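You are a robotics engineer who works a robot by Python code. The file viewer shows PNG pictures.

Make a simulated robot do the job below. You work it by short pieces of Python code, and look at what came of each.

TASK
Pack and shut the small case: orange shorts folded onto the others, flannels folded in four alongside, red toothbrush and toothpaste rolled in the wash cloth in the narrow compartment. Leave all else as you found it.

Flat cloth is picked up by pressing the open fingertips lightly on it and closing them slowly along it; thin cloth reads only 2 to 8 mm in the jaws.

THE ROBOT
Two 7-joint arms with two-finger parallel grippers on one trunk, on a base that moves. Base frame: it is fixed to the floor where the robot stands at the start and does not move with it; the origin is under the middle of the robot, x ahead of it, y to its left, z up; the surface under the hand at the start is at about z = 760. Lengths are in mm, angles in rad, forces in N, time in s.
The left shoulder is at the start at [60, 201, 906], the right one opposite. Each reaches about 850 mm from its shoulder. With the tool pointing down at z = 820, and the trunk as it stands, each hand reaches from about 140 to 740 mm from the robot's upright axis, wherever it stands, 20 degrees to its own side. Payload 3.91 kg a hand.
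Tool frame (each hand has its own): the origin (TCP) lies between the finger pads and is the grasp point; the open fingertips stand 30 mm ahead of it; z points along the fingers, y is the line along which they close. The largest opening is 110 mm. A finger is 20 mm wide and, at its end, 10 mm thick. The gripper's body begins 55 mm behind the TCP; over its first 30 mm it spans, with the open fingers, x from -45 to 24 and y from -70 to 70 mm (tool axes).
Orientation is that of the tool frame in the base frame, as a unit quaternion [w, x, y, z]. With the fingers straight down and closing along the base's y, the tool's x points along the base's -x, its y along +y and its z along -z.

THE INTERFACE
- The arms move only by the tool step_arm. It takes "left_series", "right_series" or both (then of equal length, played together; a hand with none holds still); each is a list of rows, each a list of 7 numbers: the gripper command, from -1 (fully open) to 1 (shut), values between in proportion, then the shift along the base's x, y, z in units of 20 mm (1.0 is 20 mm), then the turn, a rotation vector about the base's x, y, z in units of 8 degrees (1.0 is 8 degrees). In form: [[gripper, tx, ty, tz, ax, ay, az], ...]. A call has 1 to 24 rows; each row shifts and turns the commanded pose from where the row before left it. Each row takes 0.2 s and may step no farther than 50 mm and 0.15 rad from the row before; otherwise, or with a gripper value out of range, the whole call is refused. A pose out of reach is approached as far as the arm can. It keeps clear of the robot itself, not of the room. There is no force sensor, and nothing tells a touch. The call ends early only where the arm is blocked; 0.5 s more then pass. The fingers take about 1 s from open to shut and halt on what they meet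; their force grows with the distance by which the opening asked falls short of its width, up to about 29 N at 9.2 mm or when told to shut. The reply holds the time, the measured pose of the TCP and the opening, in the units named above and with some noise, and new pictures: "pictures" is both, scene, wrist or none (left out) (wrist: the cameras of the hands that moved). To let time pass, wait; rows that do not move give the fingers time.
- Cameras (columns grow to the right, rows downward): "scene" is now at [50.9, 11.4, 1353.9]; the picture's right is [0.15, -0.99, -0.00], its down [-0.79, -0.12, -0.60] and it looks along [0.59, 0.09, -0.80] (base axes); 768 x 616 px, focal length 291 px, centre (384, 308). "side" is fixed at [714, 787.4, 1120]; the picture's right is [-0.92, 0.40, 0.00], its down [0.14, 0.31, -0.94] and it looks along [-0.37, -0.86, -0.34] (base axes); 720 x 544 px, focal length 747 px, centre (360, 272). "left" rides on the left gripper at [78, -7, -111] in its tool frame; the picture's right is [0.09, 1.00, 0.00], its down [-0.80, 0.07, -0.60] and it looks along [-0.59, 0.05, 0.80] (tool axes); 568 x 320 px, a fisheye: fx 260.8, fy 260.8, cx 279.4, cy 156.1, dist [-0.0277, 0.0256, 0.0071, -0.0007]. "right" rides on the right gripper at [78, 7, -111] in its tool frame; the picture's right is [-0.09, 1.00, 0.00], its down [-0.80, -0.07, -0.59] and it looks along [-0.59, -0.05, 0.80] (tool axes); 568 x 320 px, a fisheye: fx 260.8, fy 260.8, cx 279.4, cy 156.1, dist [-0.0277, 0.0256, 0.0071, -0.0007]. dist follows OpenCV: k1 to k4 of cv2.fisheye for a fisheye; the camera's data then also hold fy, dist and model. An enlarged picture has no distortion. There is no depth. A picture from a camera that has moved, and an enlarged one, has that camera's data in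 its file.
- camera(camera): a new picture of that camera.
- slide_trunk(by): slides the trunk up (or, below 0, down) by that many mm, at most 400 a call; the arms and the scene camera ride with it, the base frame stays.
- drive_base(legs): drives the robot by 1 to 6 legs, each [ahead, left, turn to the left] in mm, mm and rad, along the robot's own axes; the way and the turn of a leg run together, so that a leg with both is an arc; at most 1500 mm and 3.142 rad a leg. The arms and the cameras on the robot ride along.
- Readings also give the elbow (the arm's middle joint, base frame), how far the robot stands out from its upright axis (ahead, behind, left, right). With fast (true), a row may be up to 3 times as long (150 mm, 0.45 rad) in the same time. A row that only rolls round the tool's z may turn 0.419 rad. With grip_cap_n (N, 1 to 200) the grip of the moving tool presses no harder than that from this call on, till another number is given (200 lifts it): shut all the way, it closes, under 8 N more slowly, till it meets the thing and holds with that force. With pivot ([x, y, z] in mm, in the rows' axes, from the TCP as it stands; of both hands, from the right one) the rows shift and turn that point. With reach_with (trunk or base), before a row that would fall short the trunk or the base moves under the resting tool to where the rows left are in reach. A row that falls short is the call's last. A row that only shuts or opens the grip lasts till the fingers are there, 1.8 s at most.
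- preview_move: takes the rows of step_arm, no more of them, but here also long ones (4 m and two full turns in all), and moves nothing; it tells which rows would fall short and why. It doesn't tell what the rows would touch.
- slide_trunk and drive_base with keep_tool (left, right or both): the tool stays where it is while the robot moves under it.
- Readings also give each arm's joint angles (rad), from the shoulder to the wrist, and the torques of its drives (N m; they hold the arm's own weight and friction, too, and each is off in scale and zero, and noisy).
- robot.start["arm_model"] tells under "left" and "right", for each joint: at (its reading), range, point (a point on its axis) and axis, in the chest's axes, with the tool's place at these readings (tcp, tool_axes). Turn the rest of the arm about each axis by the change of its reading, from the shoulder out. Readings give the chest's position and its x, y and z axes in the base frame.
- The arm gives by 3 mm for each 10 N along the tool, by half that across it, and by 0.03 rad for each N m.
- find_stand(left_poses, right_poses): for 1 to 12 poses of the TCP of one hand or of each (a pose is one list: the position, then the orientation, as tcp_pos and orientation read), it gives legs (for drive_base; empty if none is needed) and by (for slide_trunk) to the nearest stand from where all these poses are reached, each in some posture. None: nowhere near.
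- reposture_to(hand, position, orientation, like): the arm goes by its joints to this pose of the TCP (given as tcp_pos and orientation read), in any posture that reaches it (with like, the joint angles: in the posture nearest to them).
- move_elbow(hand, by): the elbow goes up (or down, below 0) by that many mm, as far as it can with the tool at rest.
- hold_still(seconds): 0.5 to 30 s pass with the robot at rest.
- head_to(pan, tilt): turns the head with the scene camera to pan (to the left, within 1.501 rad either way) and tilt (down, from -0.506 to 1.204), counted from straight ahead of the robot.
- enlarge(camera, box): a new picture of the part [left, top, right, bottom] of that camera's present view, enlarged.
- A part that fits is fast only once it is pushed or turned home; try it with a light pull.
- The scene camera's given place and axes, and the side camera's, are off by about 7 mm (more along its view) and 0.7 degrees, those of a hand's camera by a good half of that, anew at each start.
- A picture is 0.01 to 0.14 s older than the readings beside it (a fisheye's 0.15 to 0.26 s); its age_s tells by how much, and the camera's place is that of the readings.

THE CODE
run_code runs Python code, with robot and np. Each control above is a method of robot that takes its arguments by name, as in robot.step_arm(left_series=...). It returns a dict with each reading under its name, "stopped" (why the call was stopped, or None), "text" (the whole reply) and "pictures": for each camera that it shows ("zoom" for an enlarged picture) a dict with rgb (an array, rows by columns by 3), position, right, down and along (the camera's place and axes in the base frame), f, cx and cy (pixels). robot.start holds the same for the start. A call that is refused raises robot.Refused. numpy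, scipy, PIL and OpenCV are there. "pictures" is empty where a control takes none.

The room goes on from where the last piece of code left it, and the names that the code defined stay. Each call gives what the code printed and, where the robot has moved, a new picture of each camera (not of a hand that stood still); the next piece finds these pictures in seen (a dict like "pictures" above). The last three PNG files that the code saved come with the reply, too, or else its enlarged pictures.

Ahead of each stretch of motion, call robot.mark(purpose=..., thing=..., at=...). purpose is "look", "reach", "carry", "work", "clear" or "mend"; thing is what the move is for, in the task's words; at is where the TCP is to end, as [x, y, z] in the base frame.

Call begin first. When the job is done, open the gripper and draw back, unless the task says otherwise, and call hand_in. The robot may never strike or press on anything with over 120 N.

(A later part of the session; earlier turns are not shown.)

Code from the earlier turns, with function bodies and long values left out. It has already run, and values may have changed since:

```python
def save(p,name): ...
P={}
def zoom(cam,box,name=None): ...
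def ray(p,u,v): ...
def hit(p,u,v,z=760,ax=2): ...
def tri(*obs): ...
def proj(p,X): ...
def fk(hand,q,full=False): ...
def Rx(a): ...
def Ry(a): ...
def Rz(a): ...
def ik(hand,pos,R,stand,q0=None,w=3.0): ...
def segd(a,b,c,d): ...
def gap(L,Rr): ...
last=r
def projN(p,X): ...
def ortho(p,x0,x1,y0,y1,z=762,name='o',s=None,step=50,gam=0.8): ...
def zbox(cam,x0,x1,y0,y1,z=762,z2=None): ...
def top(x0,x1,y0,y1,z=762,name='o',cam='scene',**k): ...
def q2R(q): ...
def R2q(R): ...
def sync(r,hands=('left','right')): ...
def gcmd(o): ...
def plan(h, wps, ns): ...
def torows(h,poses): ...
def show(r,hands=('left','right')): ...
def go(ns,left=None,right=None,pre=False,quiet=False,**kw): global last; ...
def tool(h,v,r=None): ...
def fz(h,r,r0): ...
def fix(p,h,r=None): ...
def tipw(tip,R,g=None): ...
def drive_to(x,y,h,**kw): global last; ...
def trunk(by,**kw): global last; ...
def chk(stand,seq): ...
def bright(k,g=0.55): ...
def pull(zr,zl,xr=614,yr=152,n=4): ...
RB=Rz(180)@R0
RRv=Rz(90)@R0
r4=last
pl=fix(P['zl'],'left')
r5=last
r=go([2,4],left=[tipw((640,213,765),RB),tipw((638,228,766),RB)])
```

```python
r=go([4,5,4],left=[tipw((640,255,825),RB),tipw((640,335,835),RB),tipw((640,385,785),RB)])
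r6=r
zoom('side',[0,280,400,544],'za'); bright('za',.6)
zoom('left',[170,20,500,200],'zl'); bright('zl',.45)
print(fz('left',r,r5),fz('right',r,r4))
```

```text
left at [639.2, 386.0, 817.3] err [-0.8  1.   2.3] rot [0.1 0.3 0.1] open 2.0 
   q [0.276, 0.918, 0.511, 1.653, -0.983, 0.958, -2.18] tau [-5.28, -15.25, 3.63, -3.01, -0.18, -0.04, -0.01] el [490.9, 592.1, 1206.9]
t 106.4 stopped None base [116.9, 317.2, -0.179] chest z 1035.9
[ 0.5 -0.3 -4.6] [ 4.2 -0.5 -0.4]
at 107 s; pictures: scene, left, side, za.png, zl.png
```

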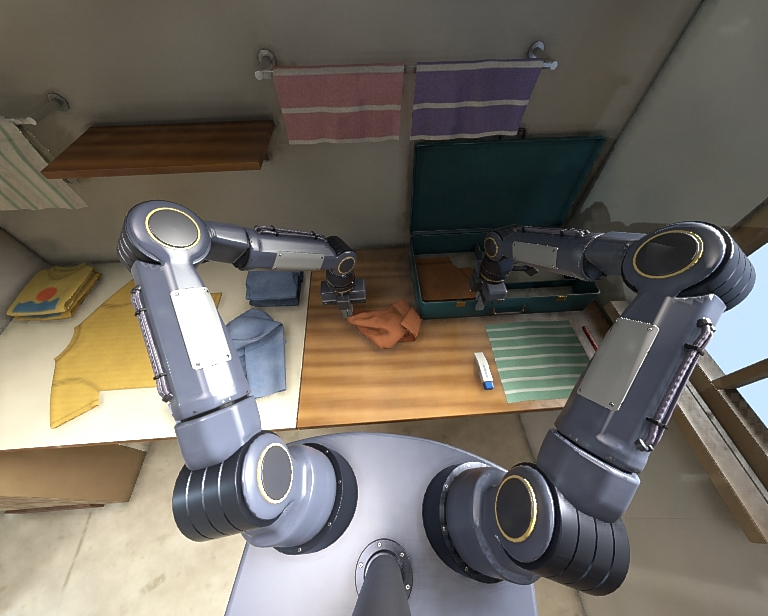

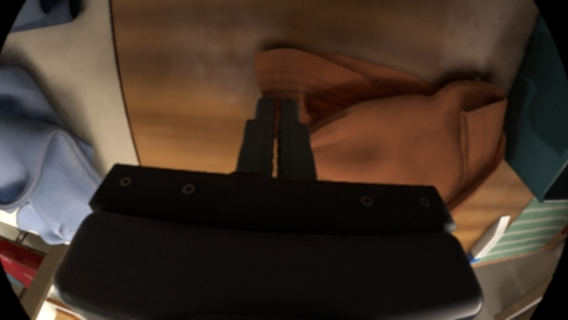

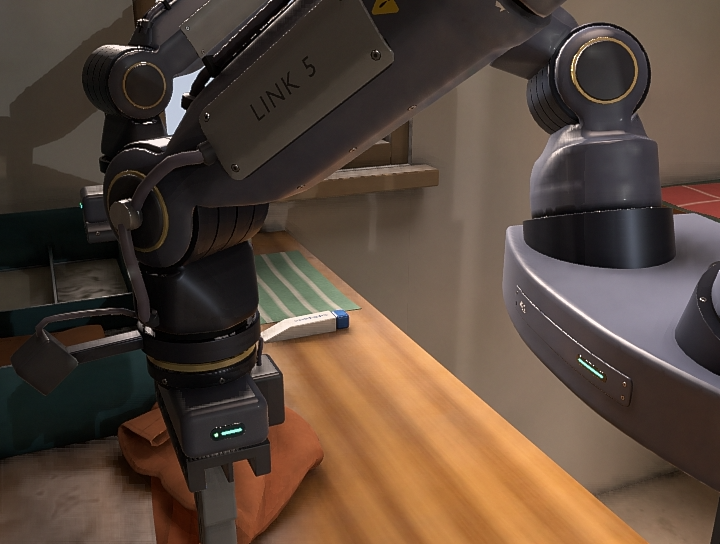

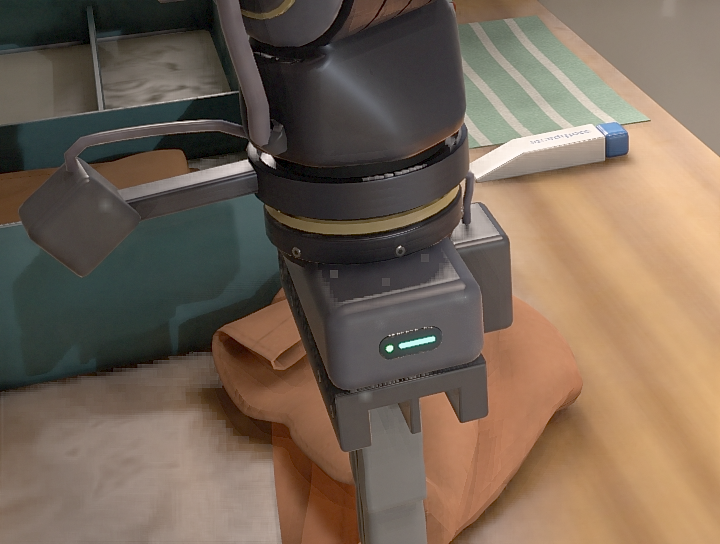

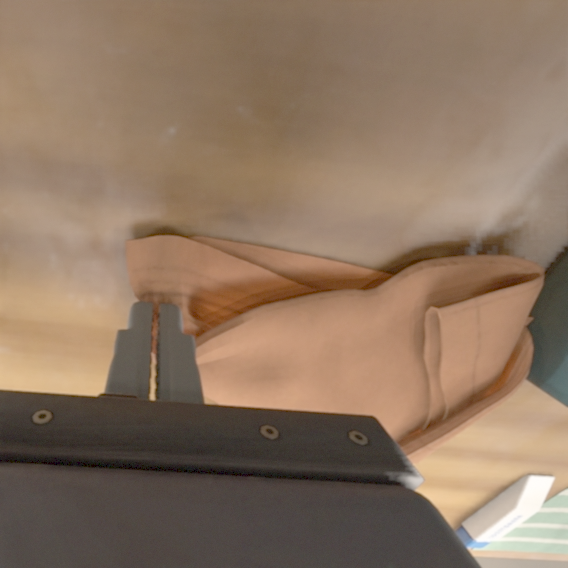

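```python
for y in (405,420,432):
    r=go([4],left=[tipw((638,y,778),RB)],quiet=True)
    fl,fr=fz('left',r,r6),fz('right',r,r6); print(y,r['left_tcp_pos'],r['left_opening'],fl,fr)
    if fl[1]>12: break
zoom('left',[170,20,568,230],'zl'); bright('zl',.45)
zoom('scene',[320,250,480,370],'zb'); bright('zb',.7)
```

```text
405 [637.4, 406.9, 810.7] 2.0 [-0.2  0.7 -0.1] [-1.6 -0.   1.5]
420 [635.6, 421.9, 809.0] 2.0 [-0.1  1.9 -0.6] [-1.1 -0.1  0.2]
432 [638.9, 431.7, 810.9] 2.2 [-0.3  4.8 -2.2] [-2.3 -1.7  1.2]
at 110 s; pictures: scene, left, side, zl.png, zb.png
```

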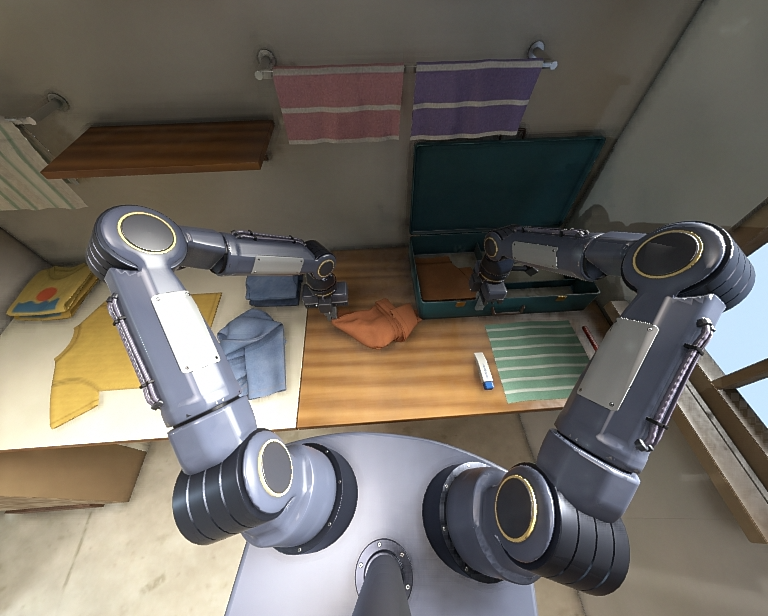

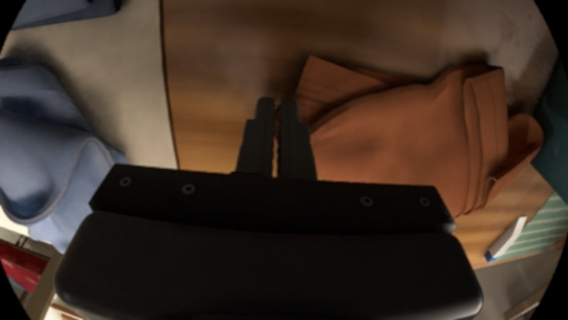

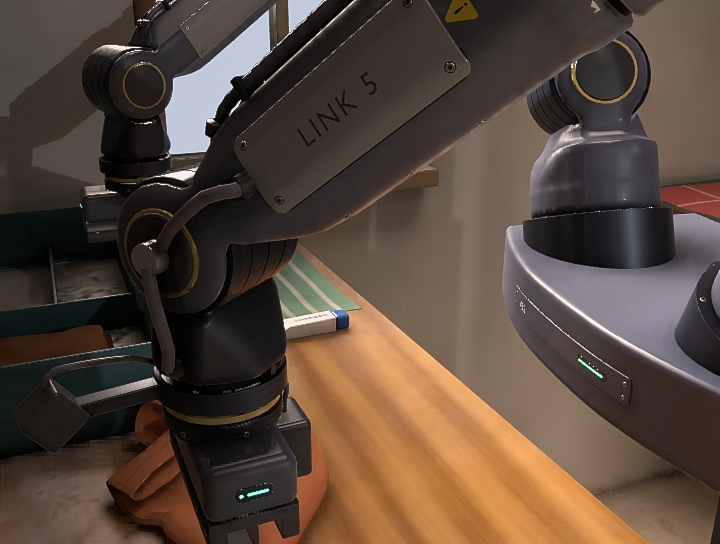

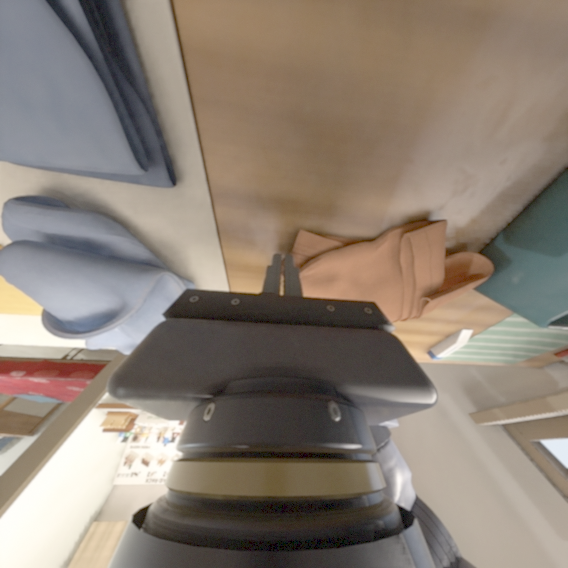

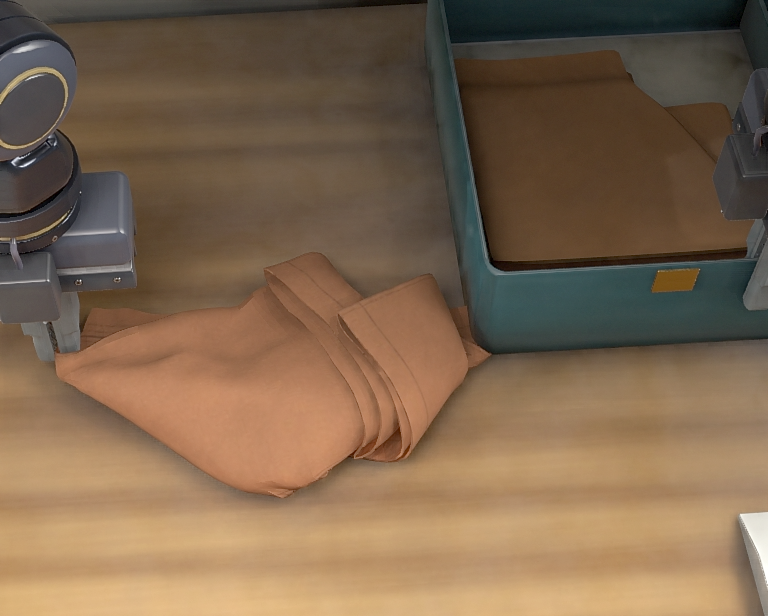

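```python
prev=5
for y in (440,448,456,464,472):
    r=go([3],left=[tipw((638,y,778),RB)],quiet=True)
    fl,fr=fz('left',r,r6),fz('right',r,r6); print(y,r['left_tcp_pos'],r['left_opening'],fl,fr)
    if fl[1]>35 or fl[1]<prev-3 or r['left_opening']<1: break
    prev=fl[1]
zoom('scene',[320,250,480,370],'zb'); bright('zb',.7)
```

```text
440 [638.0, 437.7, 809.7] 1.9 [-1.2  9.7 -0.6] [-3.5 -4.6  2.4]
448 [637.6, 444.8, 809.8] 1.9 [-2.1 14.2 -2.1] [-3.3 -9.2  2.3]
456 [638.0, 450.0, 810.7] 1.9 [-4.3 19.8  0.2] [ -1.4 -13.9   1.8]
464 [637.4, 456.1, 812.0] 2.0 [-5.1 26.  -0.1] [ -1.6 -18.7   1.9]
472 [638.3, 461.2, 810.5] 1.8 [-6.5 32.6  1. ] [ -0.2 -24.8   2. ]
at 115 s; pictures: scene, right, left, side, zb.png
```

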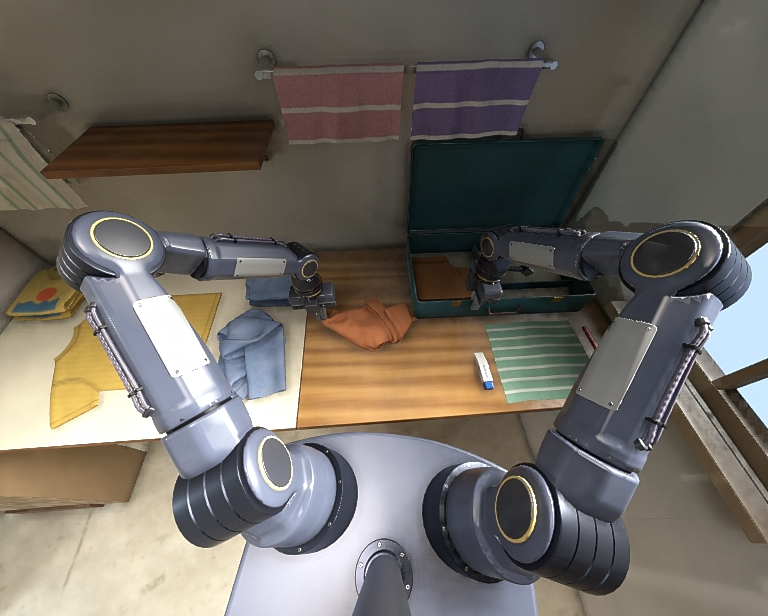

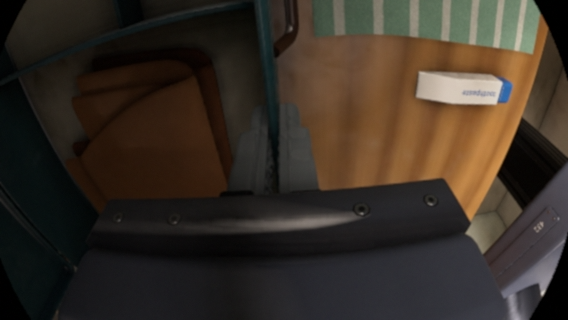

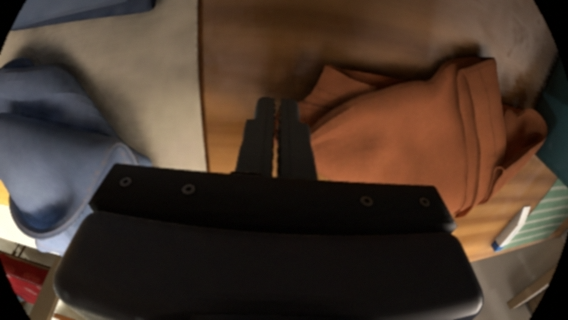

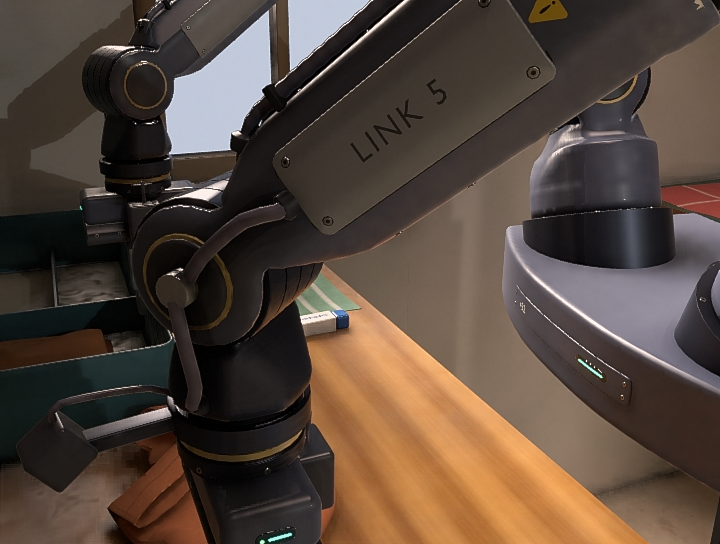

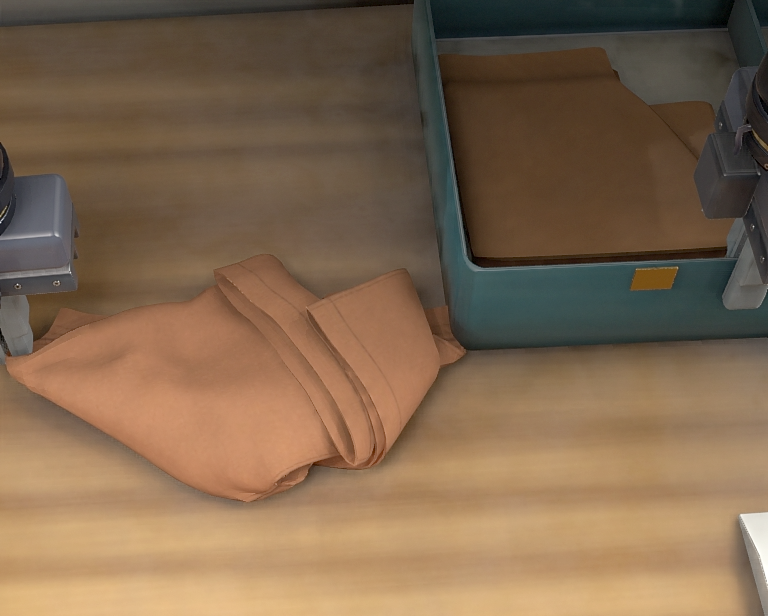

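```python
prev=32
for k in range(1,6):
    r=go([3],left=[tipw((638,472+2*k,778),RB)],right=[tipw((623.5,20-5*k,812),RRv)],quiet=True)
    fl,fr=fz('left',r,r6),fz('right',r,r6); print(k,r['left_tcp_pos'],r['left_opening'],r['right_tcp_pos'],fl,fr)
    if fl[1]>52 or fl[1]<prev-3 or r['left_opening']<1: break
    prev=fl[1]
zoom('scene',[320,250,480,370],'zb'); bright('zb',.7)
```

```text
1 [638.3, 462.9, 810.8] 2.3 [623.9, 32.4, 843.7] [-7.  36.5  0.4] [  1.6 -32.3   1.4]
2 [636.8, 462.8, 811.4] 2.3 [624.0, 27.9, 843.3] [-8.3 38.9  1.8] [  3.9 -35.6   1.1]
3 [637.3, 463.8, 810.4] 2.3 [623.7, 21.3, 844.0] [-7.1 38.6  0. ] [  5.5 -35.7  -0.4]
4 [637.8, 465.9, 811.9] 2.4 [623.8, 17.2, 843.8] [-7.3 39.5 -0.3] [  4.7 -35.1  -0.1]
5 [637.2, 469.7, 810.4] 2.4 [624.1, 11.4, 843.1] [-7.9 39.9  0.3] [  4.  -34.7   0.2]
at 120 s; pictures: scene, right, left, side, zb.png
```

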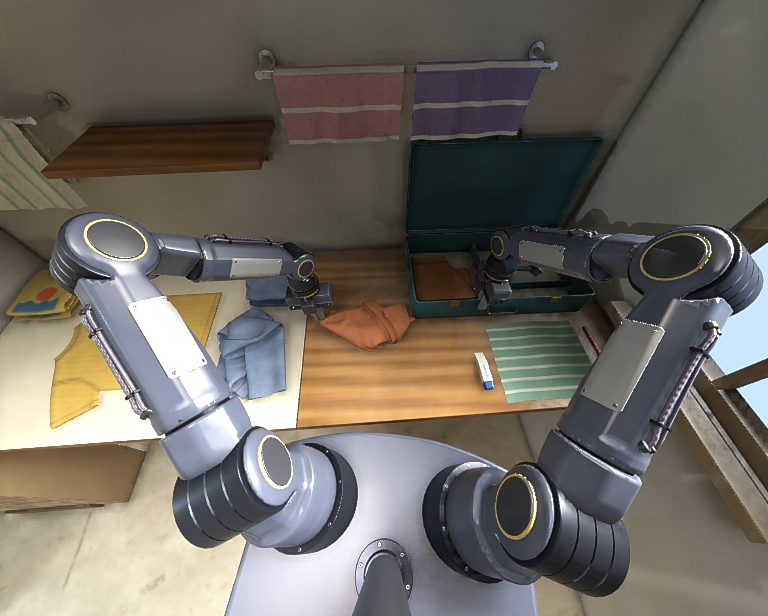

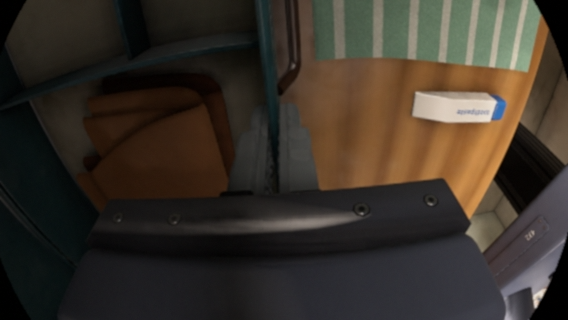

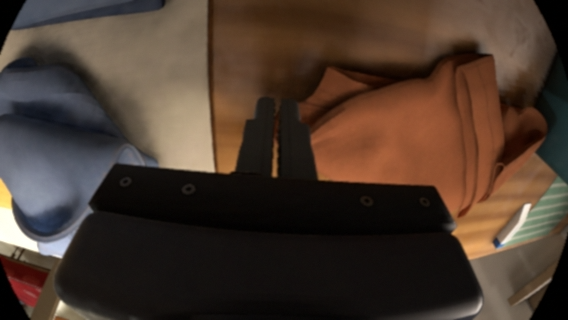

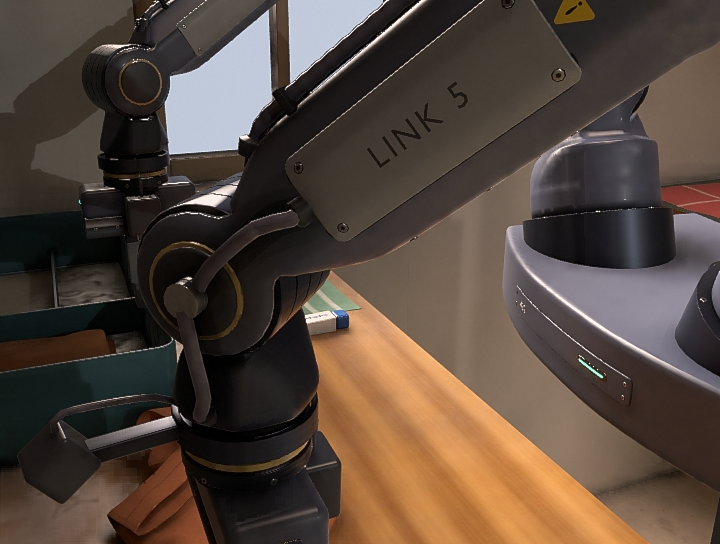

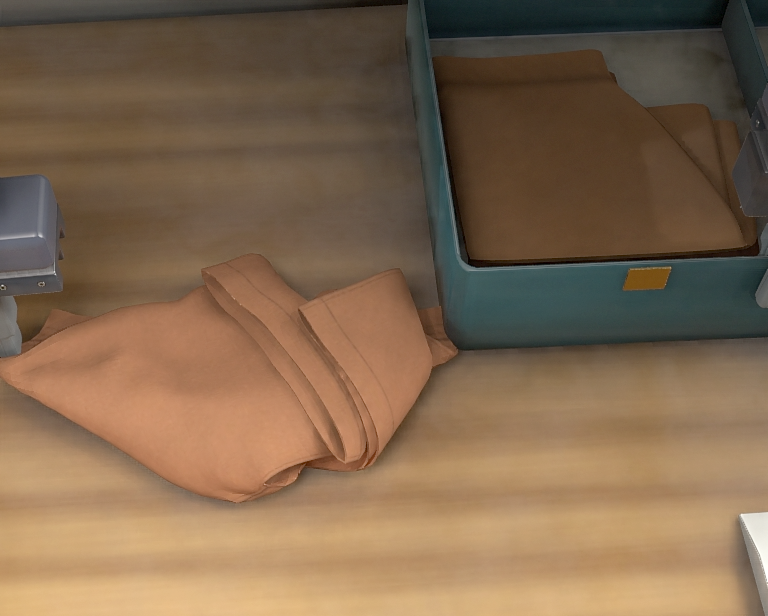

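```python
r=go([8],left=[tipw((638,440,779),RB)],quiet=True)
fl,fr=fz('left',r,r6),fz('right',r,r6); print(r['left_tcp_pos'],r['left_opening'],r['right_tcp_pos'],fl,fr)
def arcp(a,R,y0=190,z0=768): return (638,y0+R*np.cos(np.radians(a)),z0+R*np.sin(np.radians(a)))
go([2]*6,left=[tipw(arcp(a,255),RB) for a in (12,24,36,48,60,75)],pre=True)
go([20],left=[tipw(arcp(80,350),RB)],pre=True)
```

```text
[637.8, 442.2, 810.1] 1.7 [622.9, -0.6, 843.4] [-0.5  6.7 -1.1] [  1.1 -10.7   0.8]
left max step 35.4 mm 0.000 rad
every row is in reach
left max step 19.2 mm 0.000 rad
every row is in reach
at 123 s; pictures: scene, right, left, side
```

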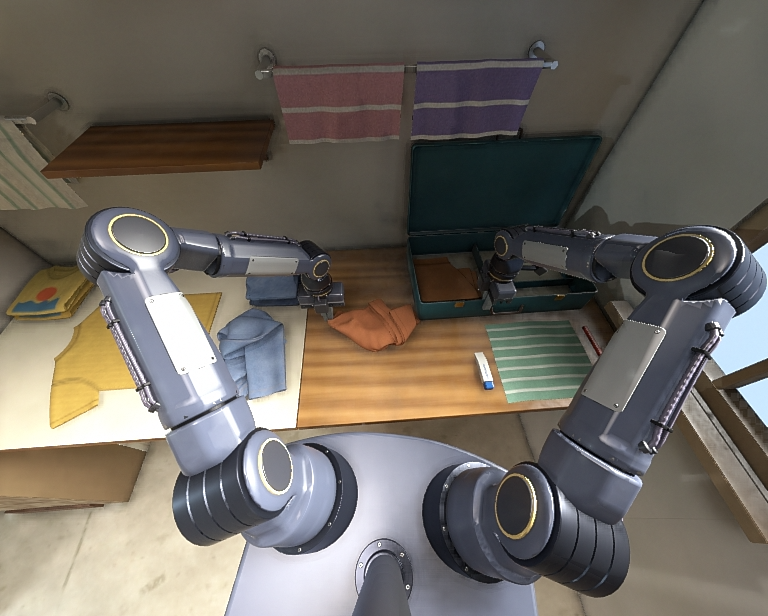

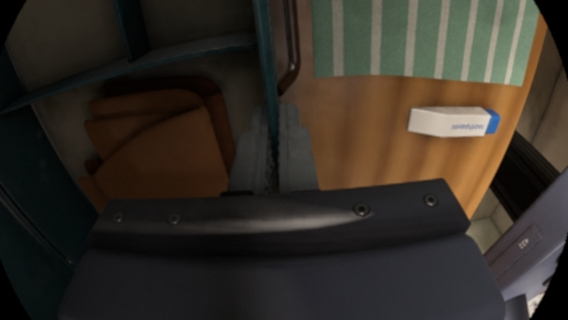

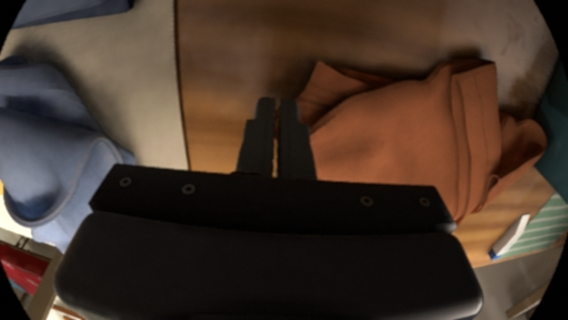

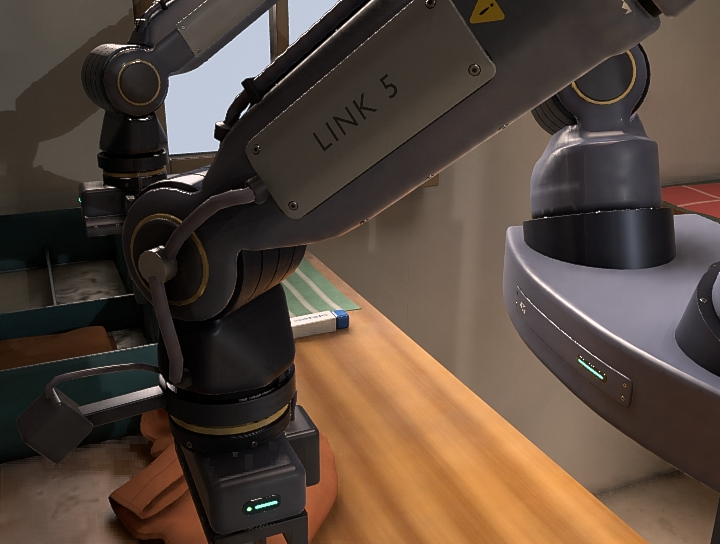

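```python
r7=last
r=go([2]*5,left=[tipw(arcp(a,R_),RB) for a,R_ in ((12,253),(24,254),(36,256),(48,258),(58,260))],right=[tipw((623.5,-3,z),RRv) for z in (811,810,809,808,808)])
print(fz('left',r,r6),fz('right',r,r6))
zoom('side',[60,280,360,500],'za'); bright('za',.6)
zoom('scene',[370,230,480,340],'zb'); bright('zb',.7)
```

```text
left at [637.8, 330.8, 1016.9] err [-0.2  3.  -1.6] rot [-0.1  0.3  0. ] open 1.7 
   q [0.094, 0.691, 0.682, 1.422, -0.726, 1.405, -2.243] tau [-3.66, -17.85, 3.79, -6.99, -0.71, 1.02, -0.1] el [445.4, 573.0, 1275.3]
right at [623.0, -0.5, 842.9] err [-0.5  2.5  4.9] rot [0.7 0.1 0.4] open 4.0 
   q [0.227, 0.873, 0.309, 1.429, -0.707, 0.986, -1.342] tau [-1.14, -14.7, -0.48, -4.68, -1.49, 0.02, -0.03] el [368.1, -63.4, 1220.7]
t 124.9 stopped None base [116.9, 317.2, -0.179] chest z 1036.2
[4.5 4.1 6. ] [ 0.  -7.8 -6.7]
at 125 s; pictures: scene, left, side, za.png, zb.png
```

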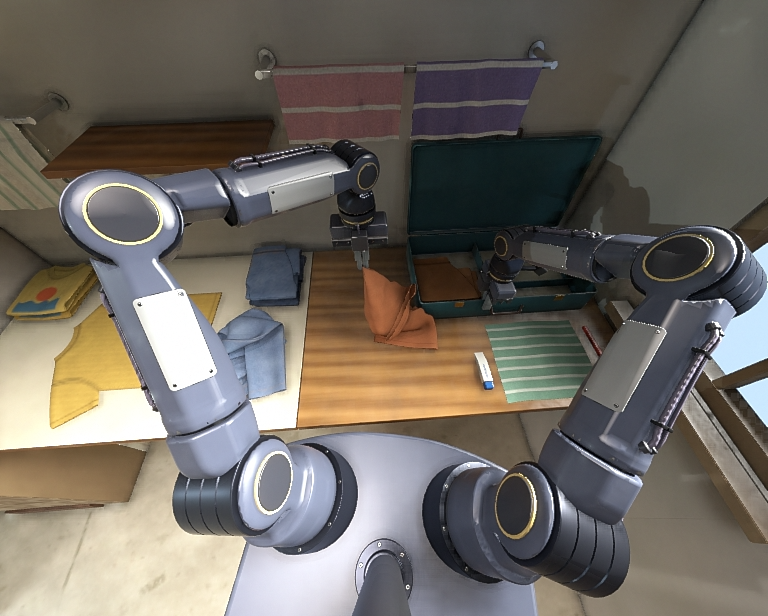

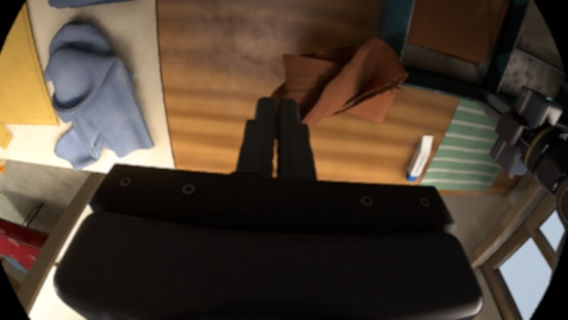

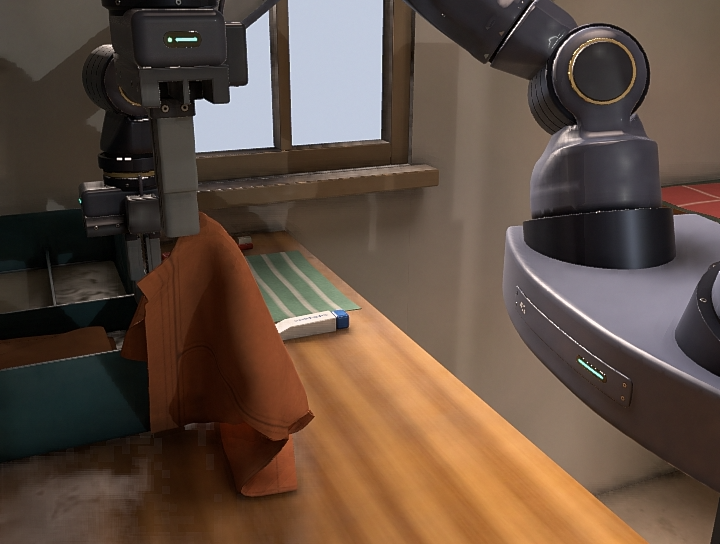

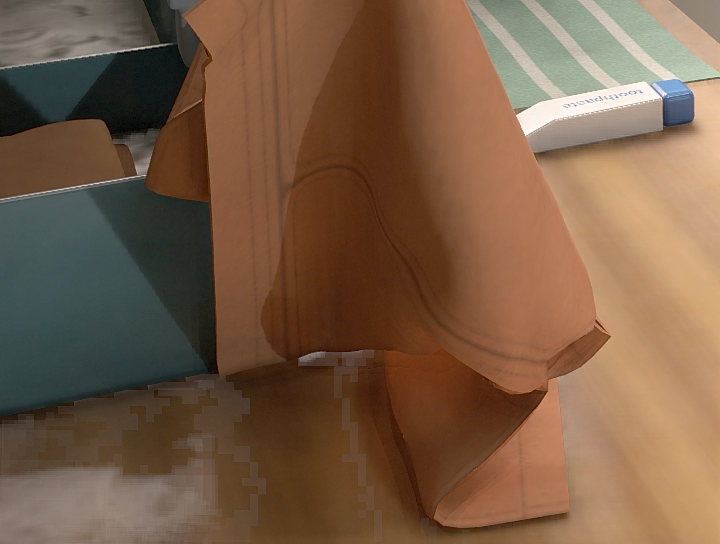

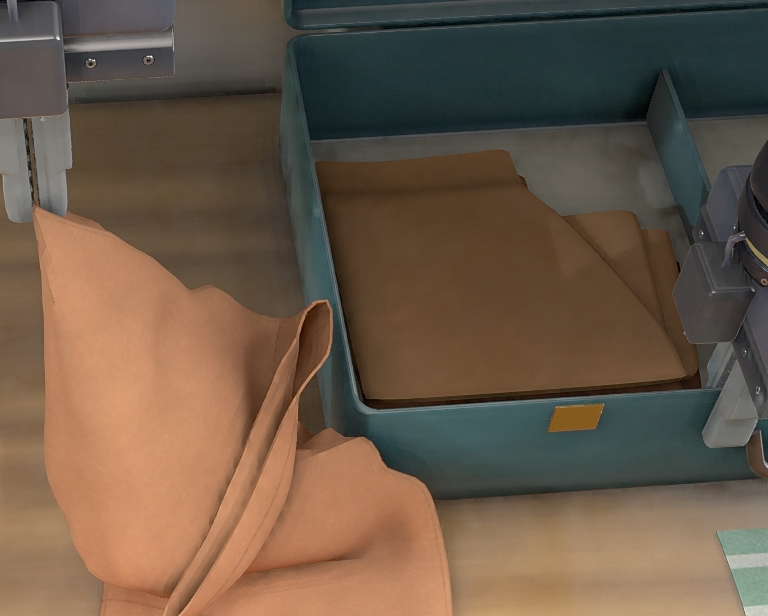

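```python
r=go([2,2,4],left=[tipw(arcp(a,R_),RB) for a,R_ in ((68,263),(77,266),(77,284))],right=[tipw((623.5,-1,z),RRv) for z in (807,806,804)])
print(fz('left',r,r6),fz('right',r,r6))
zoom('side',[100,360,220,470],'za'); bright('za',.45)
zoom('left',[260,30,400,150],'zl'); bright('zl',.5)
```

```text
left at [637.9, 256.2, 1065.8] err [-0.1  2.3 -8.9] rot [0.1 0.1 0. ] open 1.7 
   q [-0.131, 0.794, 0.67, 1.162, -0.723, 1.581, -2.176] tau [-6.36, -25.65, 6.37, -10.13, -0.57, 1.29, -0.12] el [457.6, 513.6, 1266.8]
right at [625.8, -0.5, 847.5] err [ 2.3  0.5 13.5] rot [ 0.8 -0.   0.2] open 4.0 
   q [0.225, 0.867, 0.312, 1.417, -0.7, 1.0, -1.346] tau [-0.83, -6.07, -2.66, -0.91, -1.48, -0.61, -0.04] el [366.3, -64.8, 1219.5]
t 127.5 stopped None base [116.9, 317.2, -0.179] chest z 1036.3
[ 2.5  4.6 22.6] [  1.4  -4.  -24.4]
at 128 s; pictures: scene, right, left, side, za.png, zl.png
```

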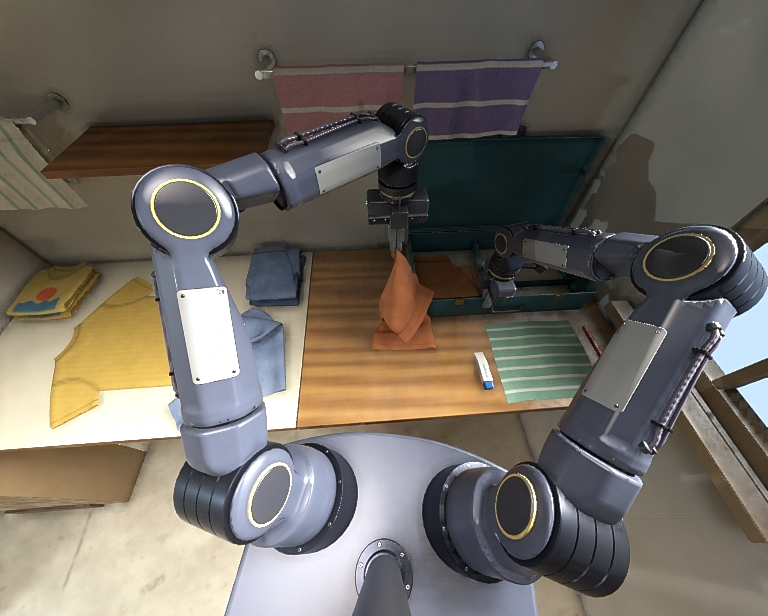

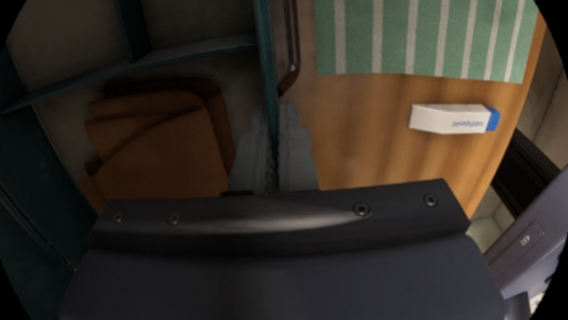

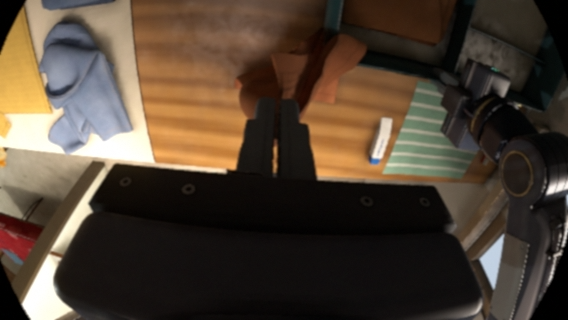

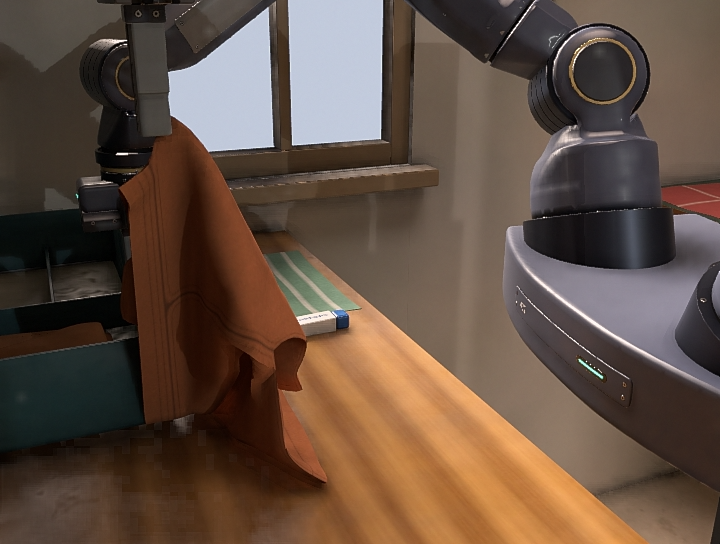

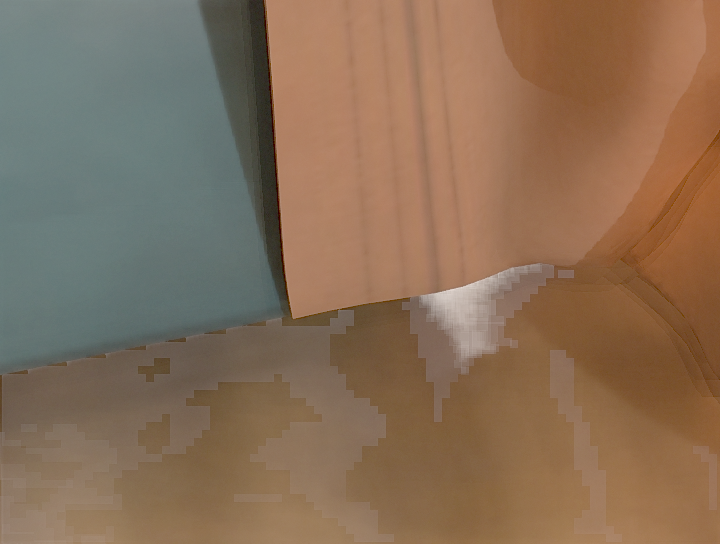

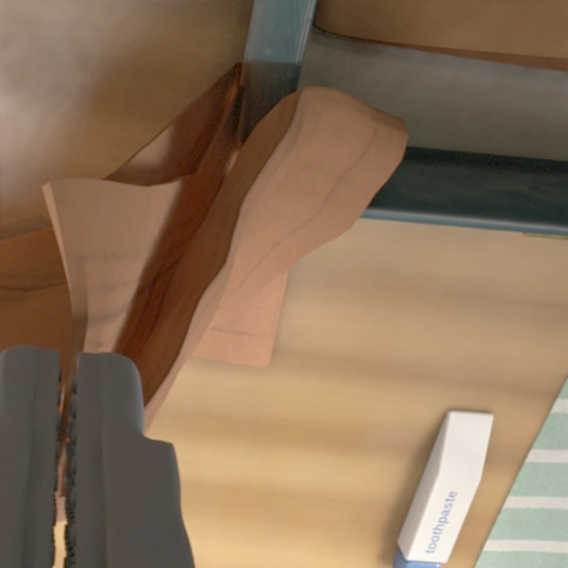

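```python
r=go([3,4],left=[tipw(arcp(74,255),RB),tipw(arcp(50,246),RB)],right=[tipw((623.5,-1,810),RRv),tipw((623.5,-1,812),RRv)],quiet=True)
r8=r
r=go([3,3,4,3],right=[tipw((623.5,0,812),RRv,14),tipw((623.5,22,806),RRv,14),tipw((623.5,24,766),RRv,14),tipw((623.5,24,765),RRv,0)],left=[tipw(arcp(a,246),RB) for a in (38,26,12,4)])
print(fz('right',r,r8),fz('left',r,r6))
zoom('scene',[340,230,520,360],'zb'); bright('zb',.7)
```

```text
left at [636.5, 437.7, 817.3] err [-1.5  2.3  2.1] rot [0.  0.2 0. ] open 1.7 
   q [0.403, 0.853, 0.524, 1.71, -0.99, 0.929, -2.274] tau [-3.49, -15.19, 2.75, -3.03, -0.41, 0.35, -0.03] el [473.8, 631.0, 1212.1]
right at [623.7, 23.7, 795.2] err [ 0.2 -0.3  0.2] rot [-0.1  0.2  0.2] open 4.0 
   q [0.183, 0.967, 0.26, 1.445, -0.757, 0.89, -1.257] tau [-4.85, -15.39, 2.38, -3.98, -0.08, 0.15, 0.19] el [391.9, -50.3, 1199.0]
t 134.0 stopped None base [116.9, 317.2, -0.179] chest z 1035.4
[-2.   2.  -1.8] [-0.5  2.7 -1.3]
at 134 s; pictures: scene, right, left, side, zb.png
```

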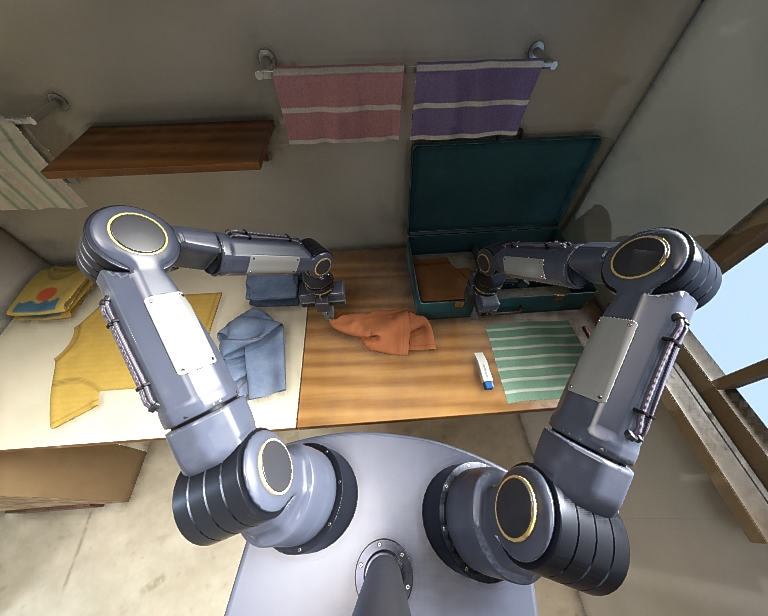

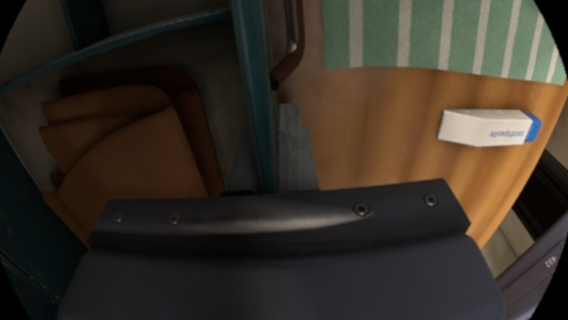

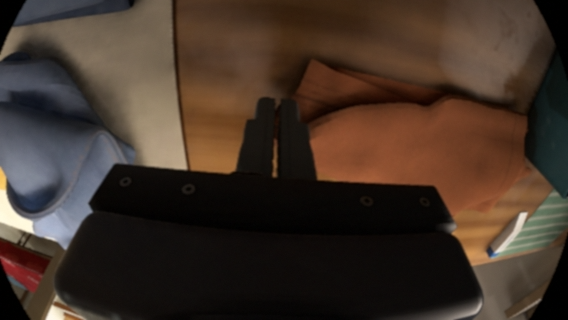

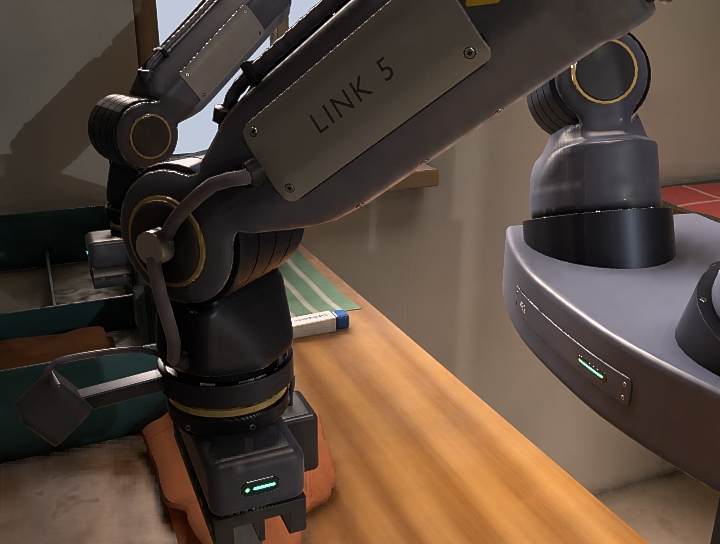

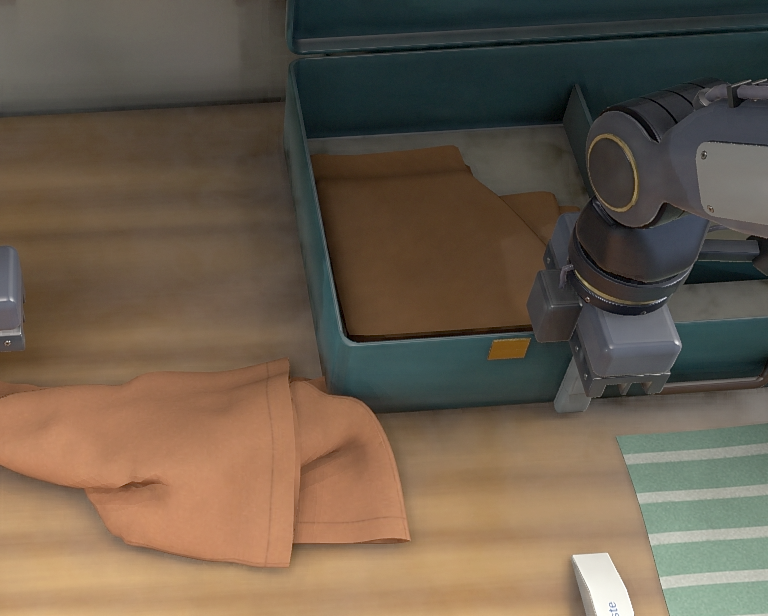

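```python
r9=last
for a,R_,yr,zr,n in ((4,278,14,765,6),(16,281,14,763,3),(28,284,15,760,3),(40,288,17,757,3)):
    r=go([n],left=[tipw(arcp(a,R_),RB)],right=[tipw((623.5,yr,zr),RRv)],quiet=True)
    fl,fr=fz('left',r,r6),fz('right',r,r9); print(a,r['left_tcp_pos'],r['left_opening'],r['right_tcp_pos'],fl,fr)
    if np.linalg.norm(fl)<15 or np.linalg.norm(fl)>48: break
zoom('side',[100,360,220,470],'za'); bright('za',.45)
zoom('scene',[340,230,520,360],'zb'); bright('zb',.7)
```

```text
4 [635.1, 457.4, 820.4] 2.6 [625.4, 25.1, 796.7] [-6.3 31.3  0.3] [  0.2 -23.9   4.4]
16 [636.1, 449.6, 876.3] 2.6 [623.7, 25.8, 795.5] [-4.5 33.7  6.1] [  0.5 -24.8  -2. ]
28 [635.3, 430.3, 928.3] 2.5 [625.8, 25.6, 798.1] [-2.5 32.7 11.4] [  2.5 -24.2 -12.9]
40 [636.6, 402.0, 975.8] 1.8 [626.6, 27.1, 800.6] [-3.4 29.7 19.9] [  2.2 -19.4 -21.3]
at 140 s; pictures: scene, right, left, side, za.png, zb.png
```

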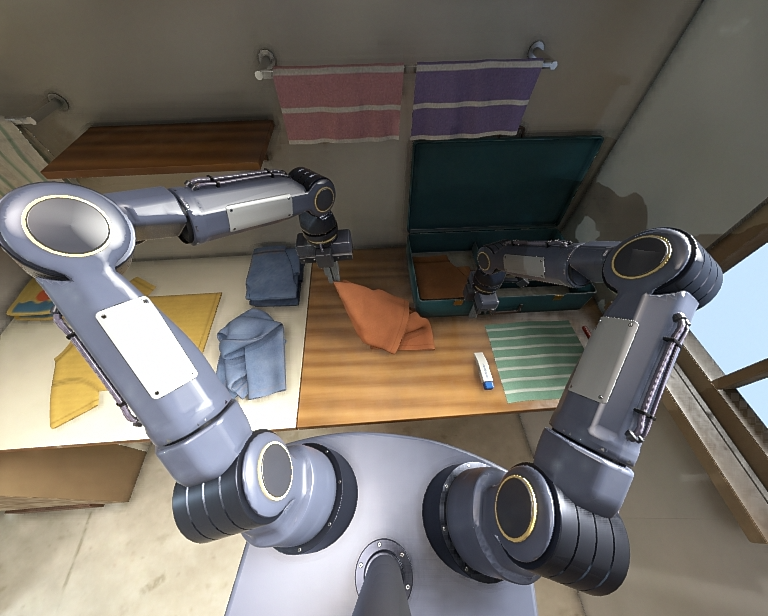

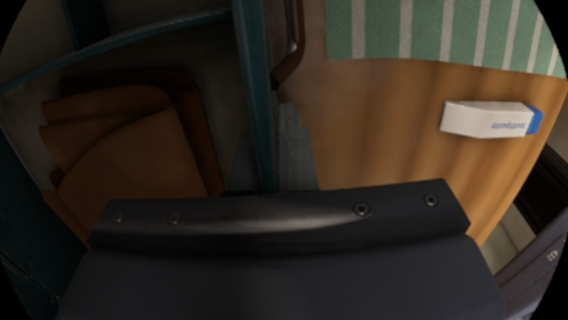

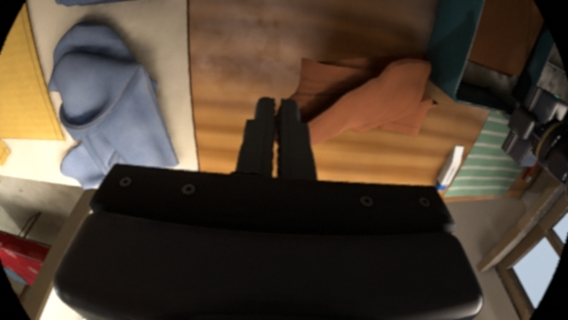

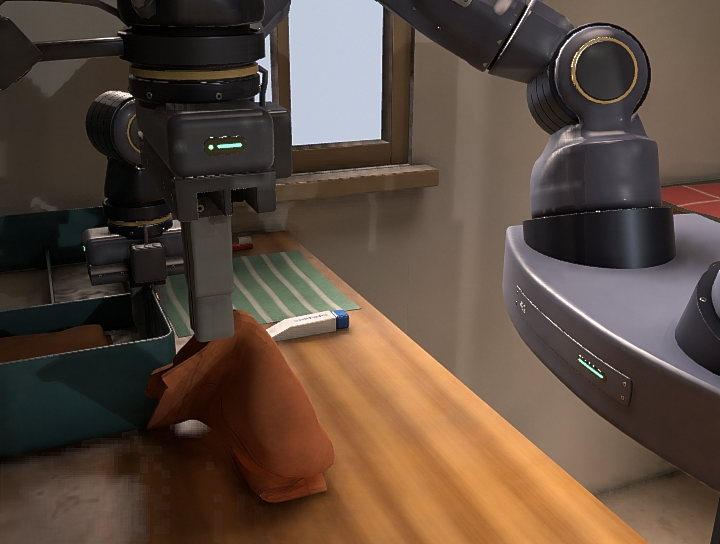

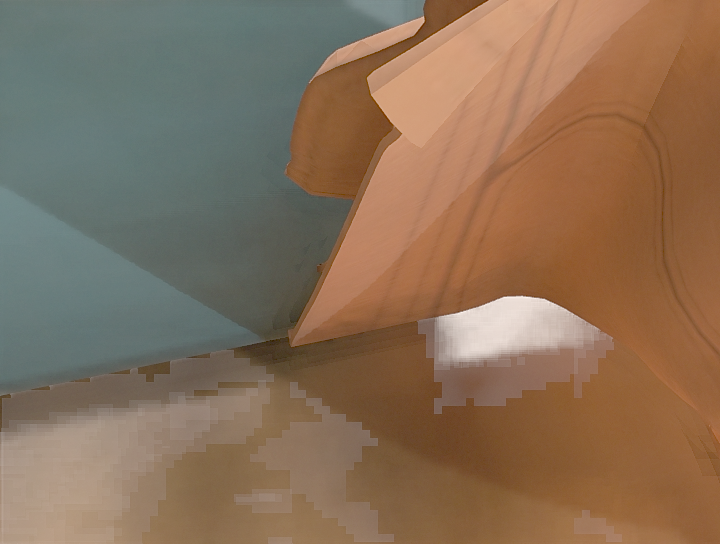

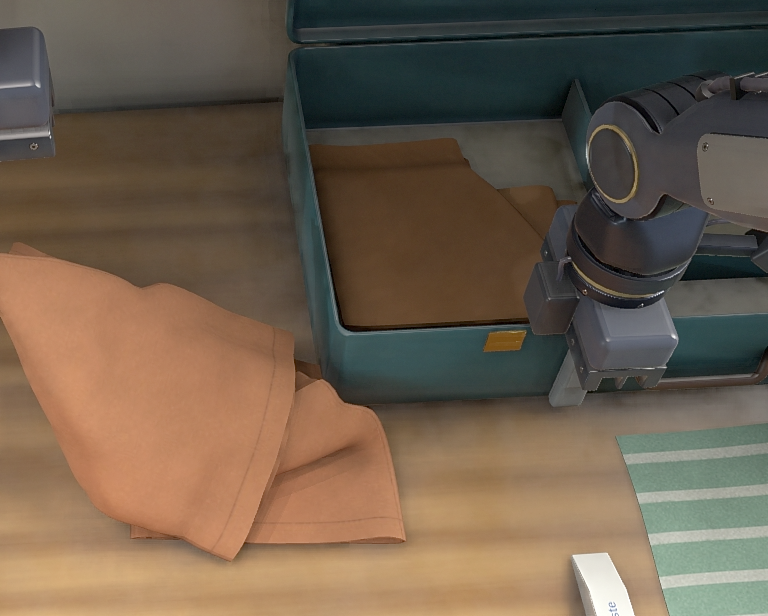

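```python
r=go([5],left=[tipw(arcp(38,246),RB)],right=[tipw((623.5,19,765),RRv)],quiet=True)
def azp(a,az,R,h=(645,190,766)):
    a,az=np.radians(a),np.radians(az)
    return (h[0]-R*np.cos(a)*np.sin(az),h[1]+R*np.cos(a)*np.cos(az),h[2]+R*np.sin(a))
Rw=[tipw((623.5,20,767),RRv,22),tipw((623,50,800),RRv,24),tipw((623,146,800),RRv,24),tipw((623.5,148,792),RRv,0),(None,)]
Lw=[tipw(azp(36,z,240),RB) for z in (4,10,22,27,27)]
r=go([2,3,6,3,2],left=Lw,right=Rw)
r9=r
zoom('scene',[340,230,520,360],'zb'); bright('zb',.7)
zoom('right',[150,20,350,200],'zr'); bright('zr',.45)
```

```text
left at [556.4, 365.1, 941.0] err [-0.5  2.1  3.9] rot [-0.1  0.1  0.1] open 2.0 
   q [0.236, 0.586, 0.693, 1.873, -0.782, 1.108, -2.093] tau [-3.79, -11.09, 3.52, -4.68, 0.08, 0.09, -0.09] el [418.4, 607.5, 1285.2]
right at [621.2, 148.0, 827.9] err [-2.3  0.   5.9] rot [-0.2  0.   0.5] open 4.0 
   q [-0.072, 0.983, 0.269, 1.477, -0.73, 0.934, -1.009] tau [-4.46, -11.97, 2.09, -4.4, -0.39, -1.41, 0.11] el [410.2, 11.8, 1217.6]
t 144.6 stopped None base [116.8, 317.2, -0.179] chest z 1035.8
at 145 s; pictures: scene, right, left, side, zb.png, zr.png
```

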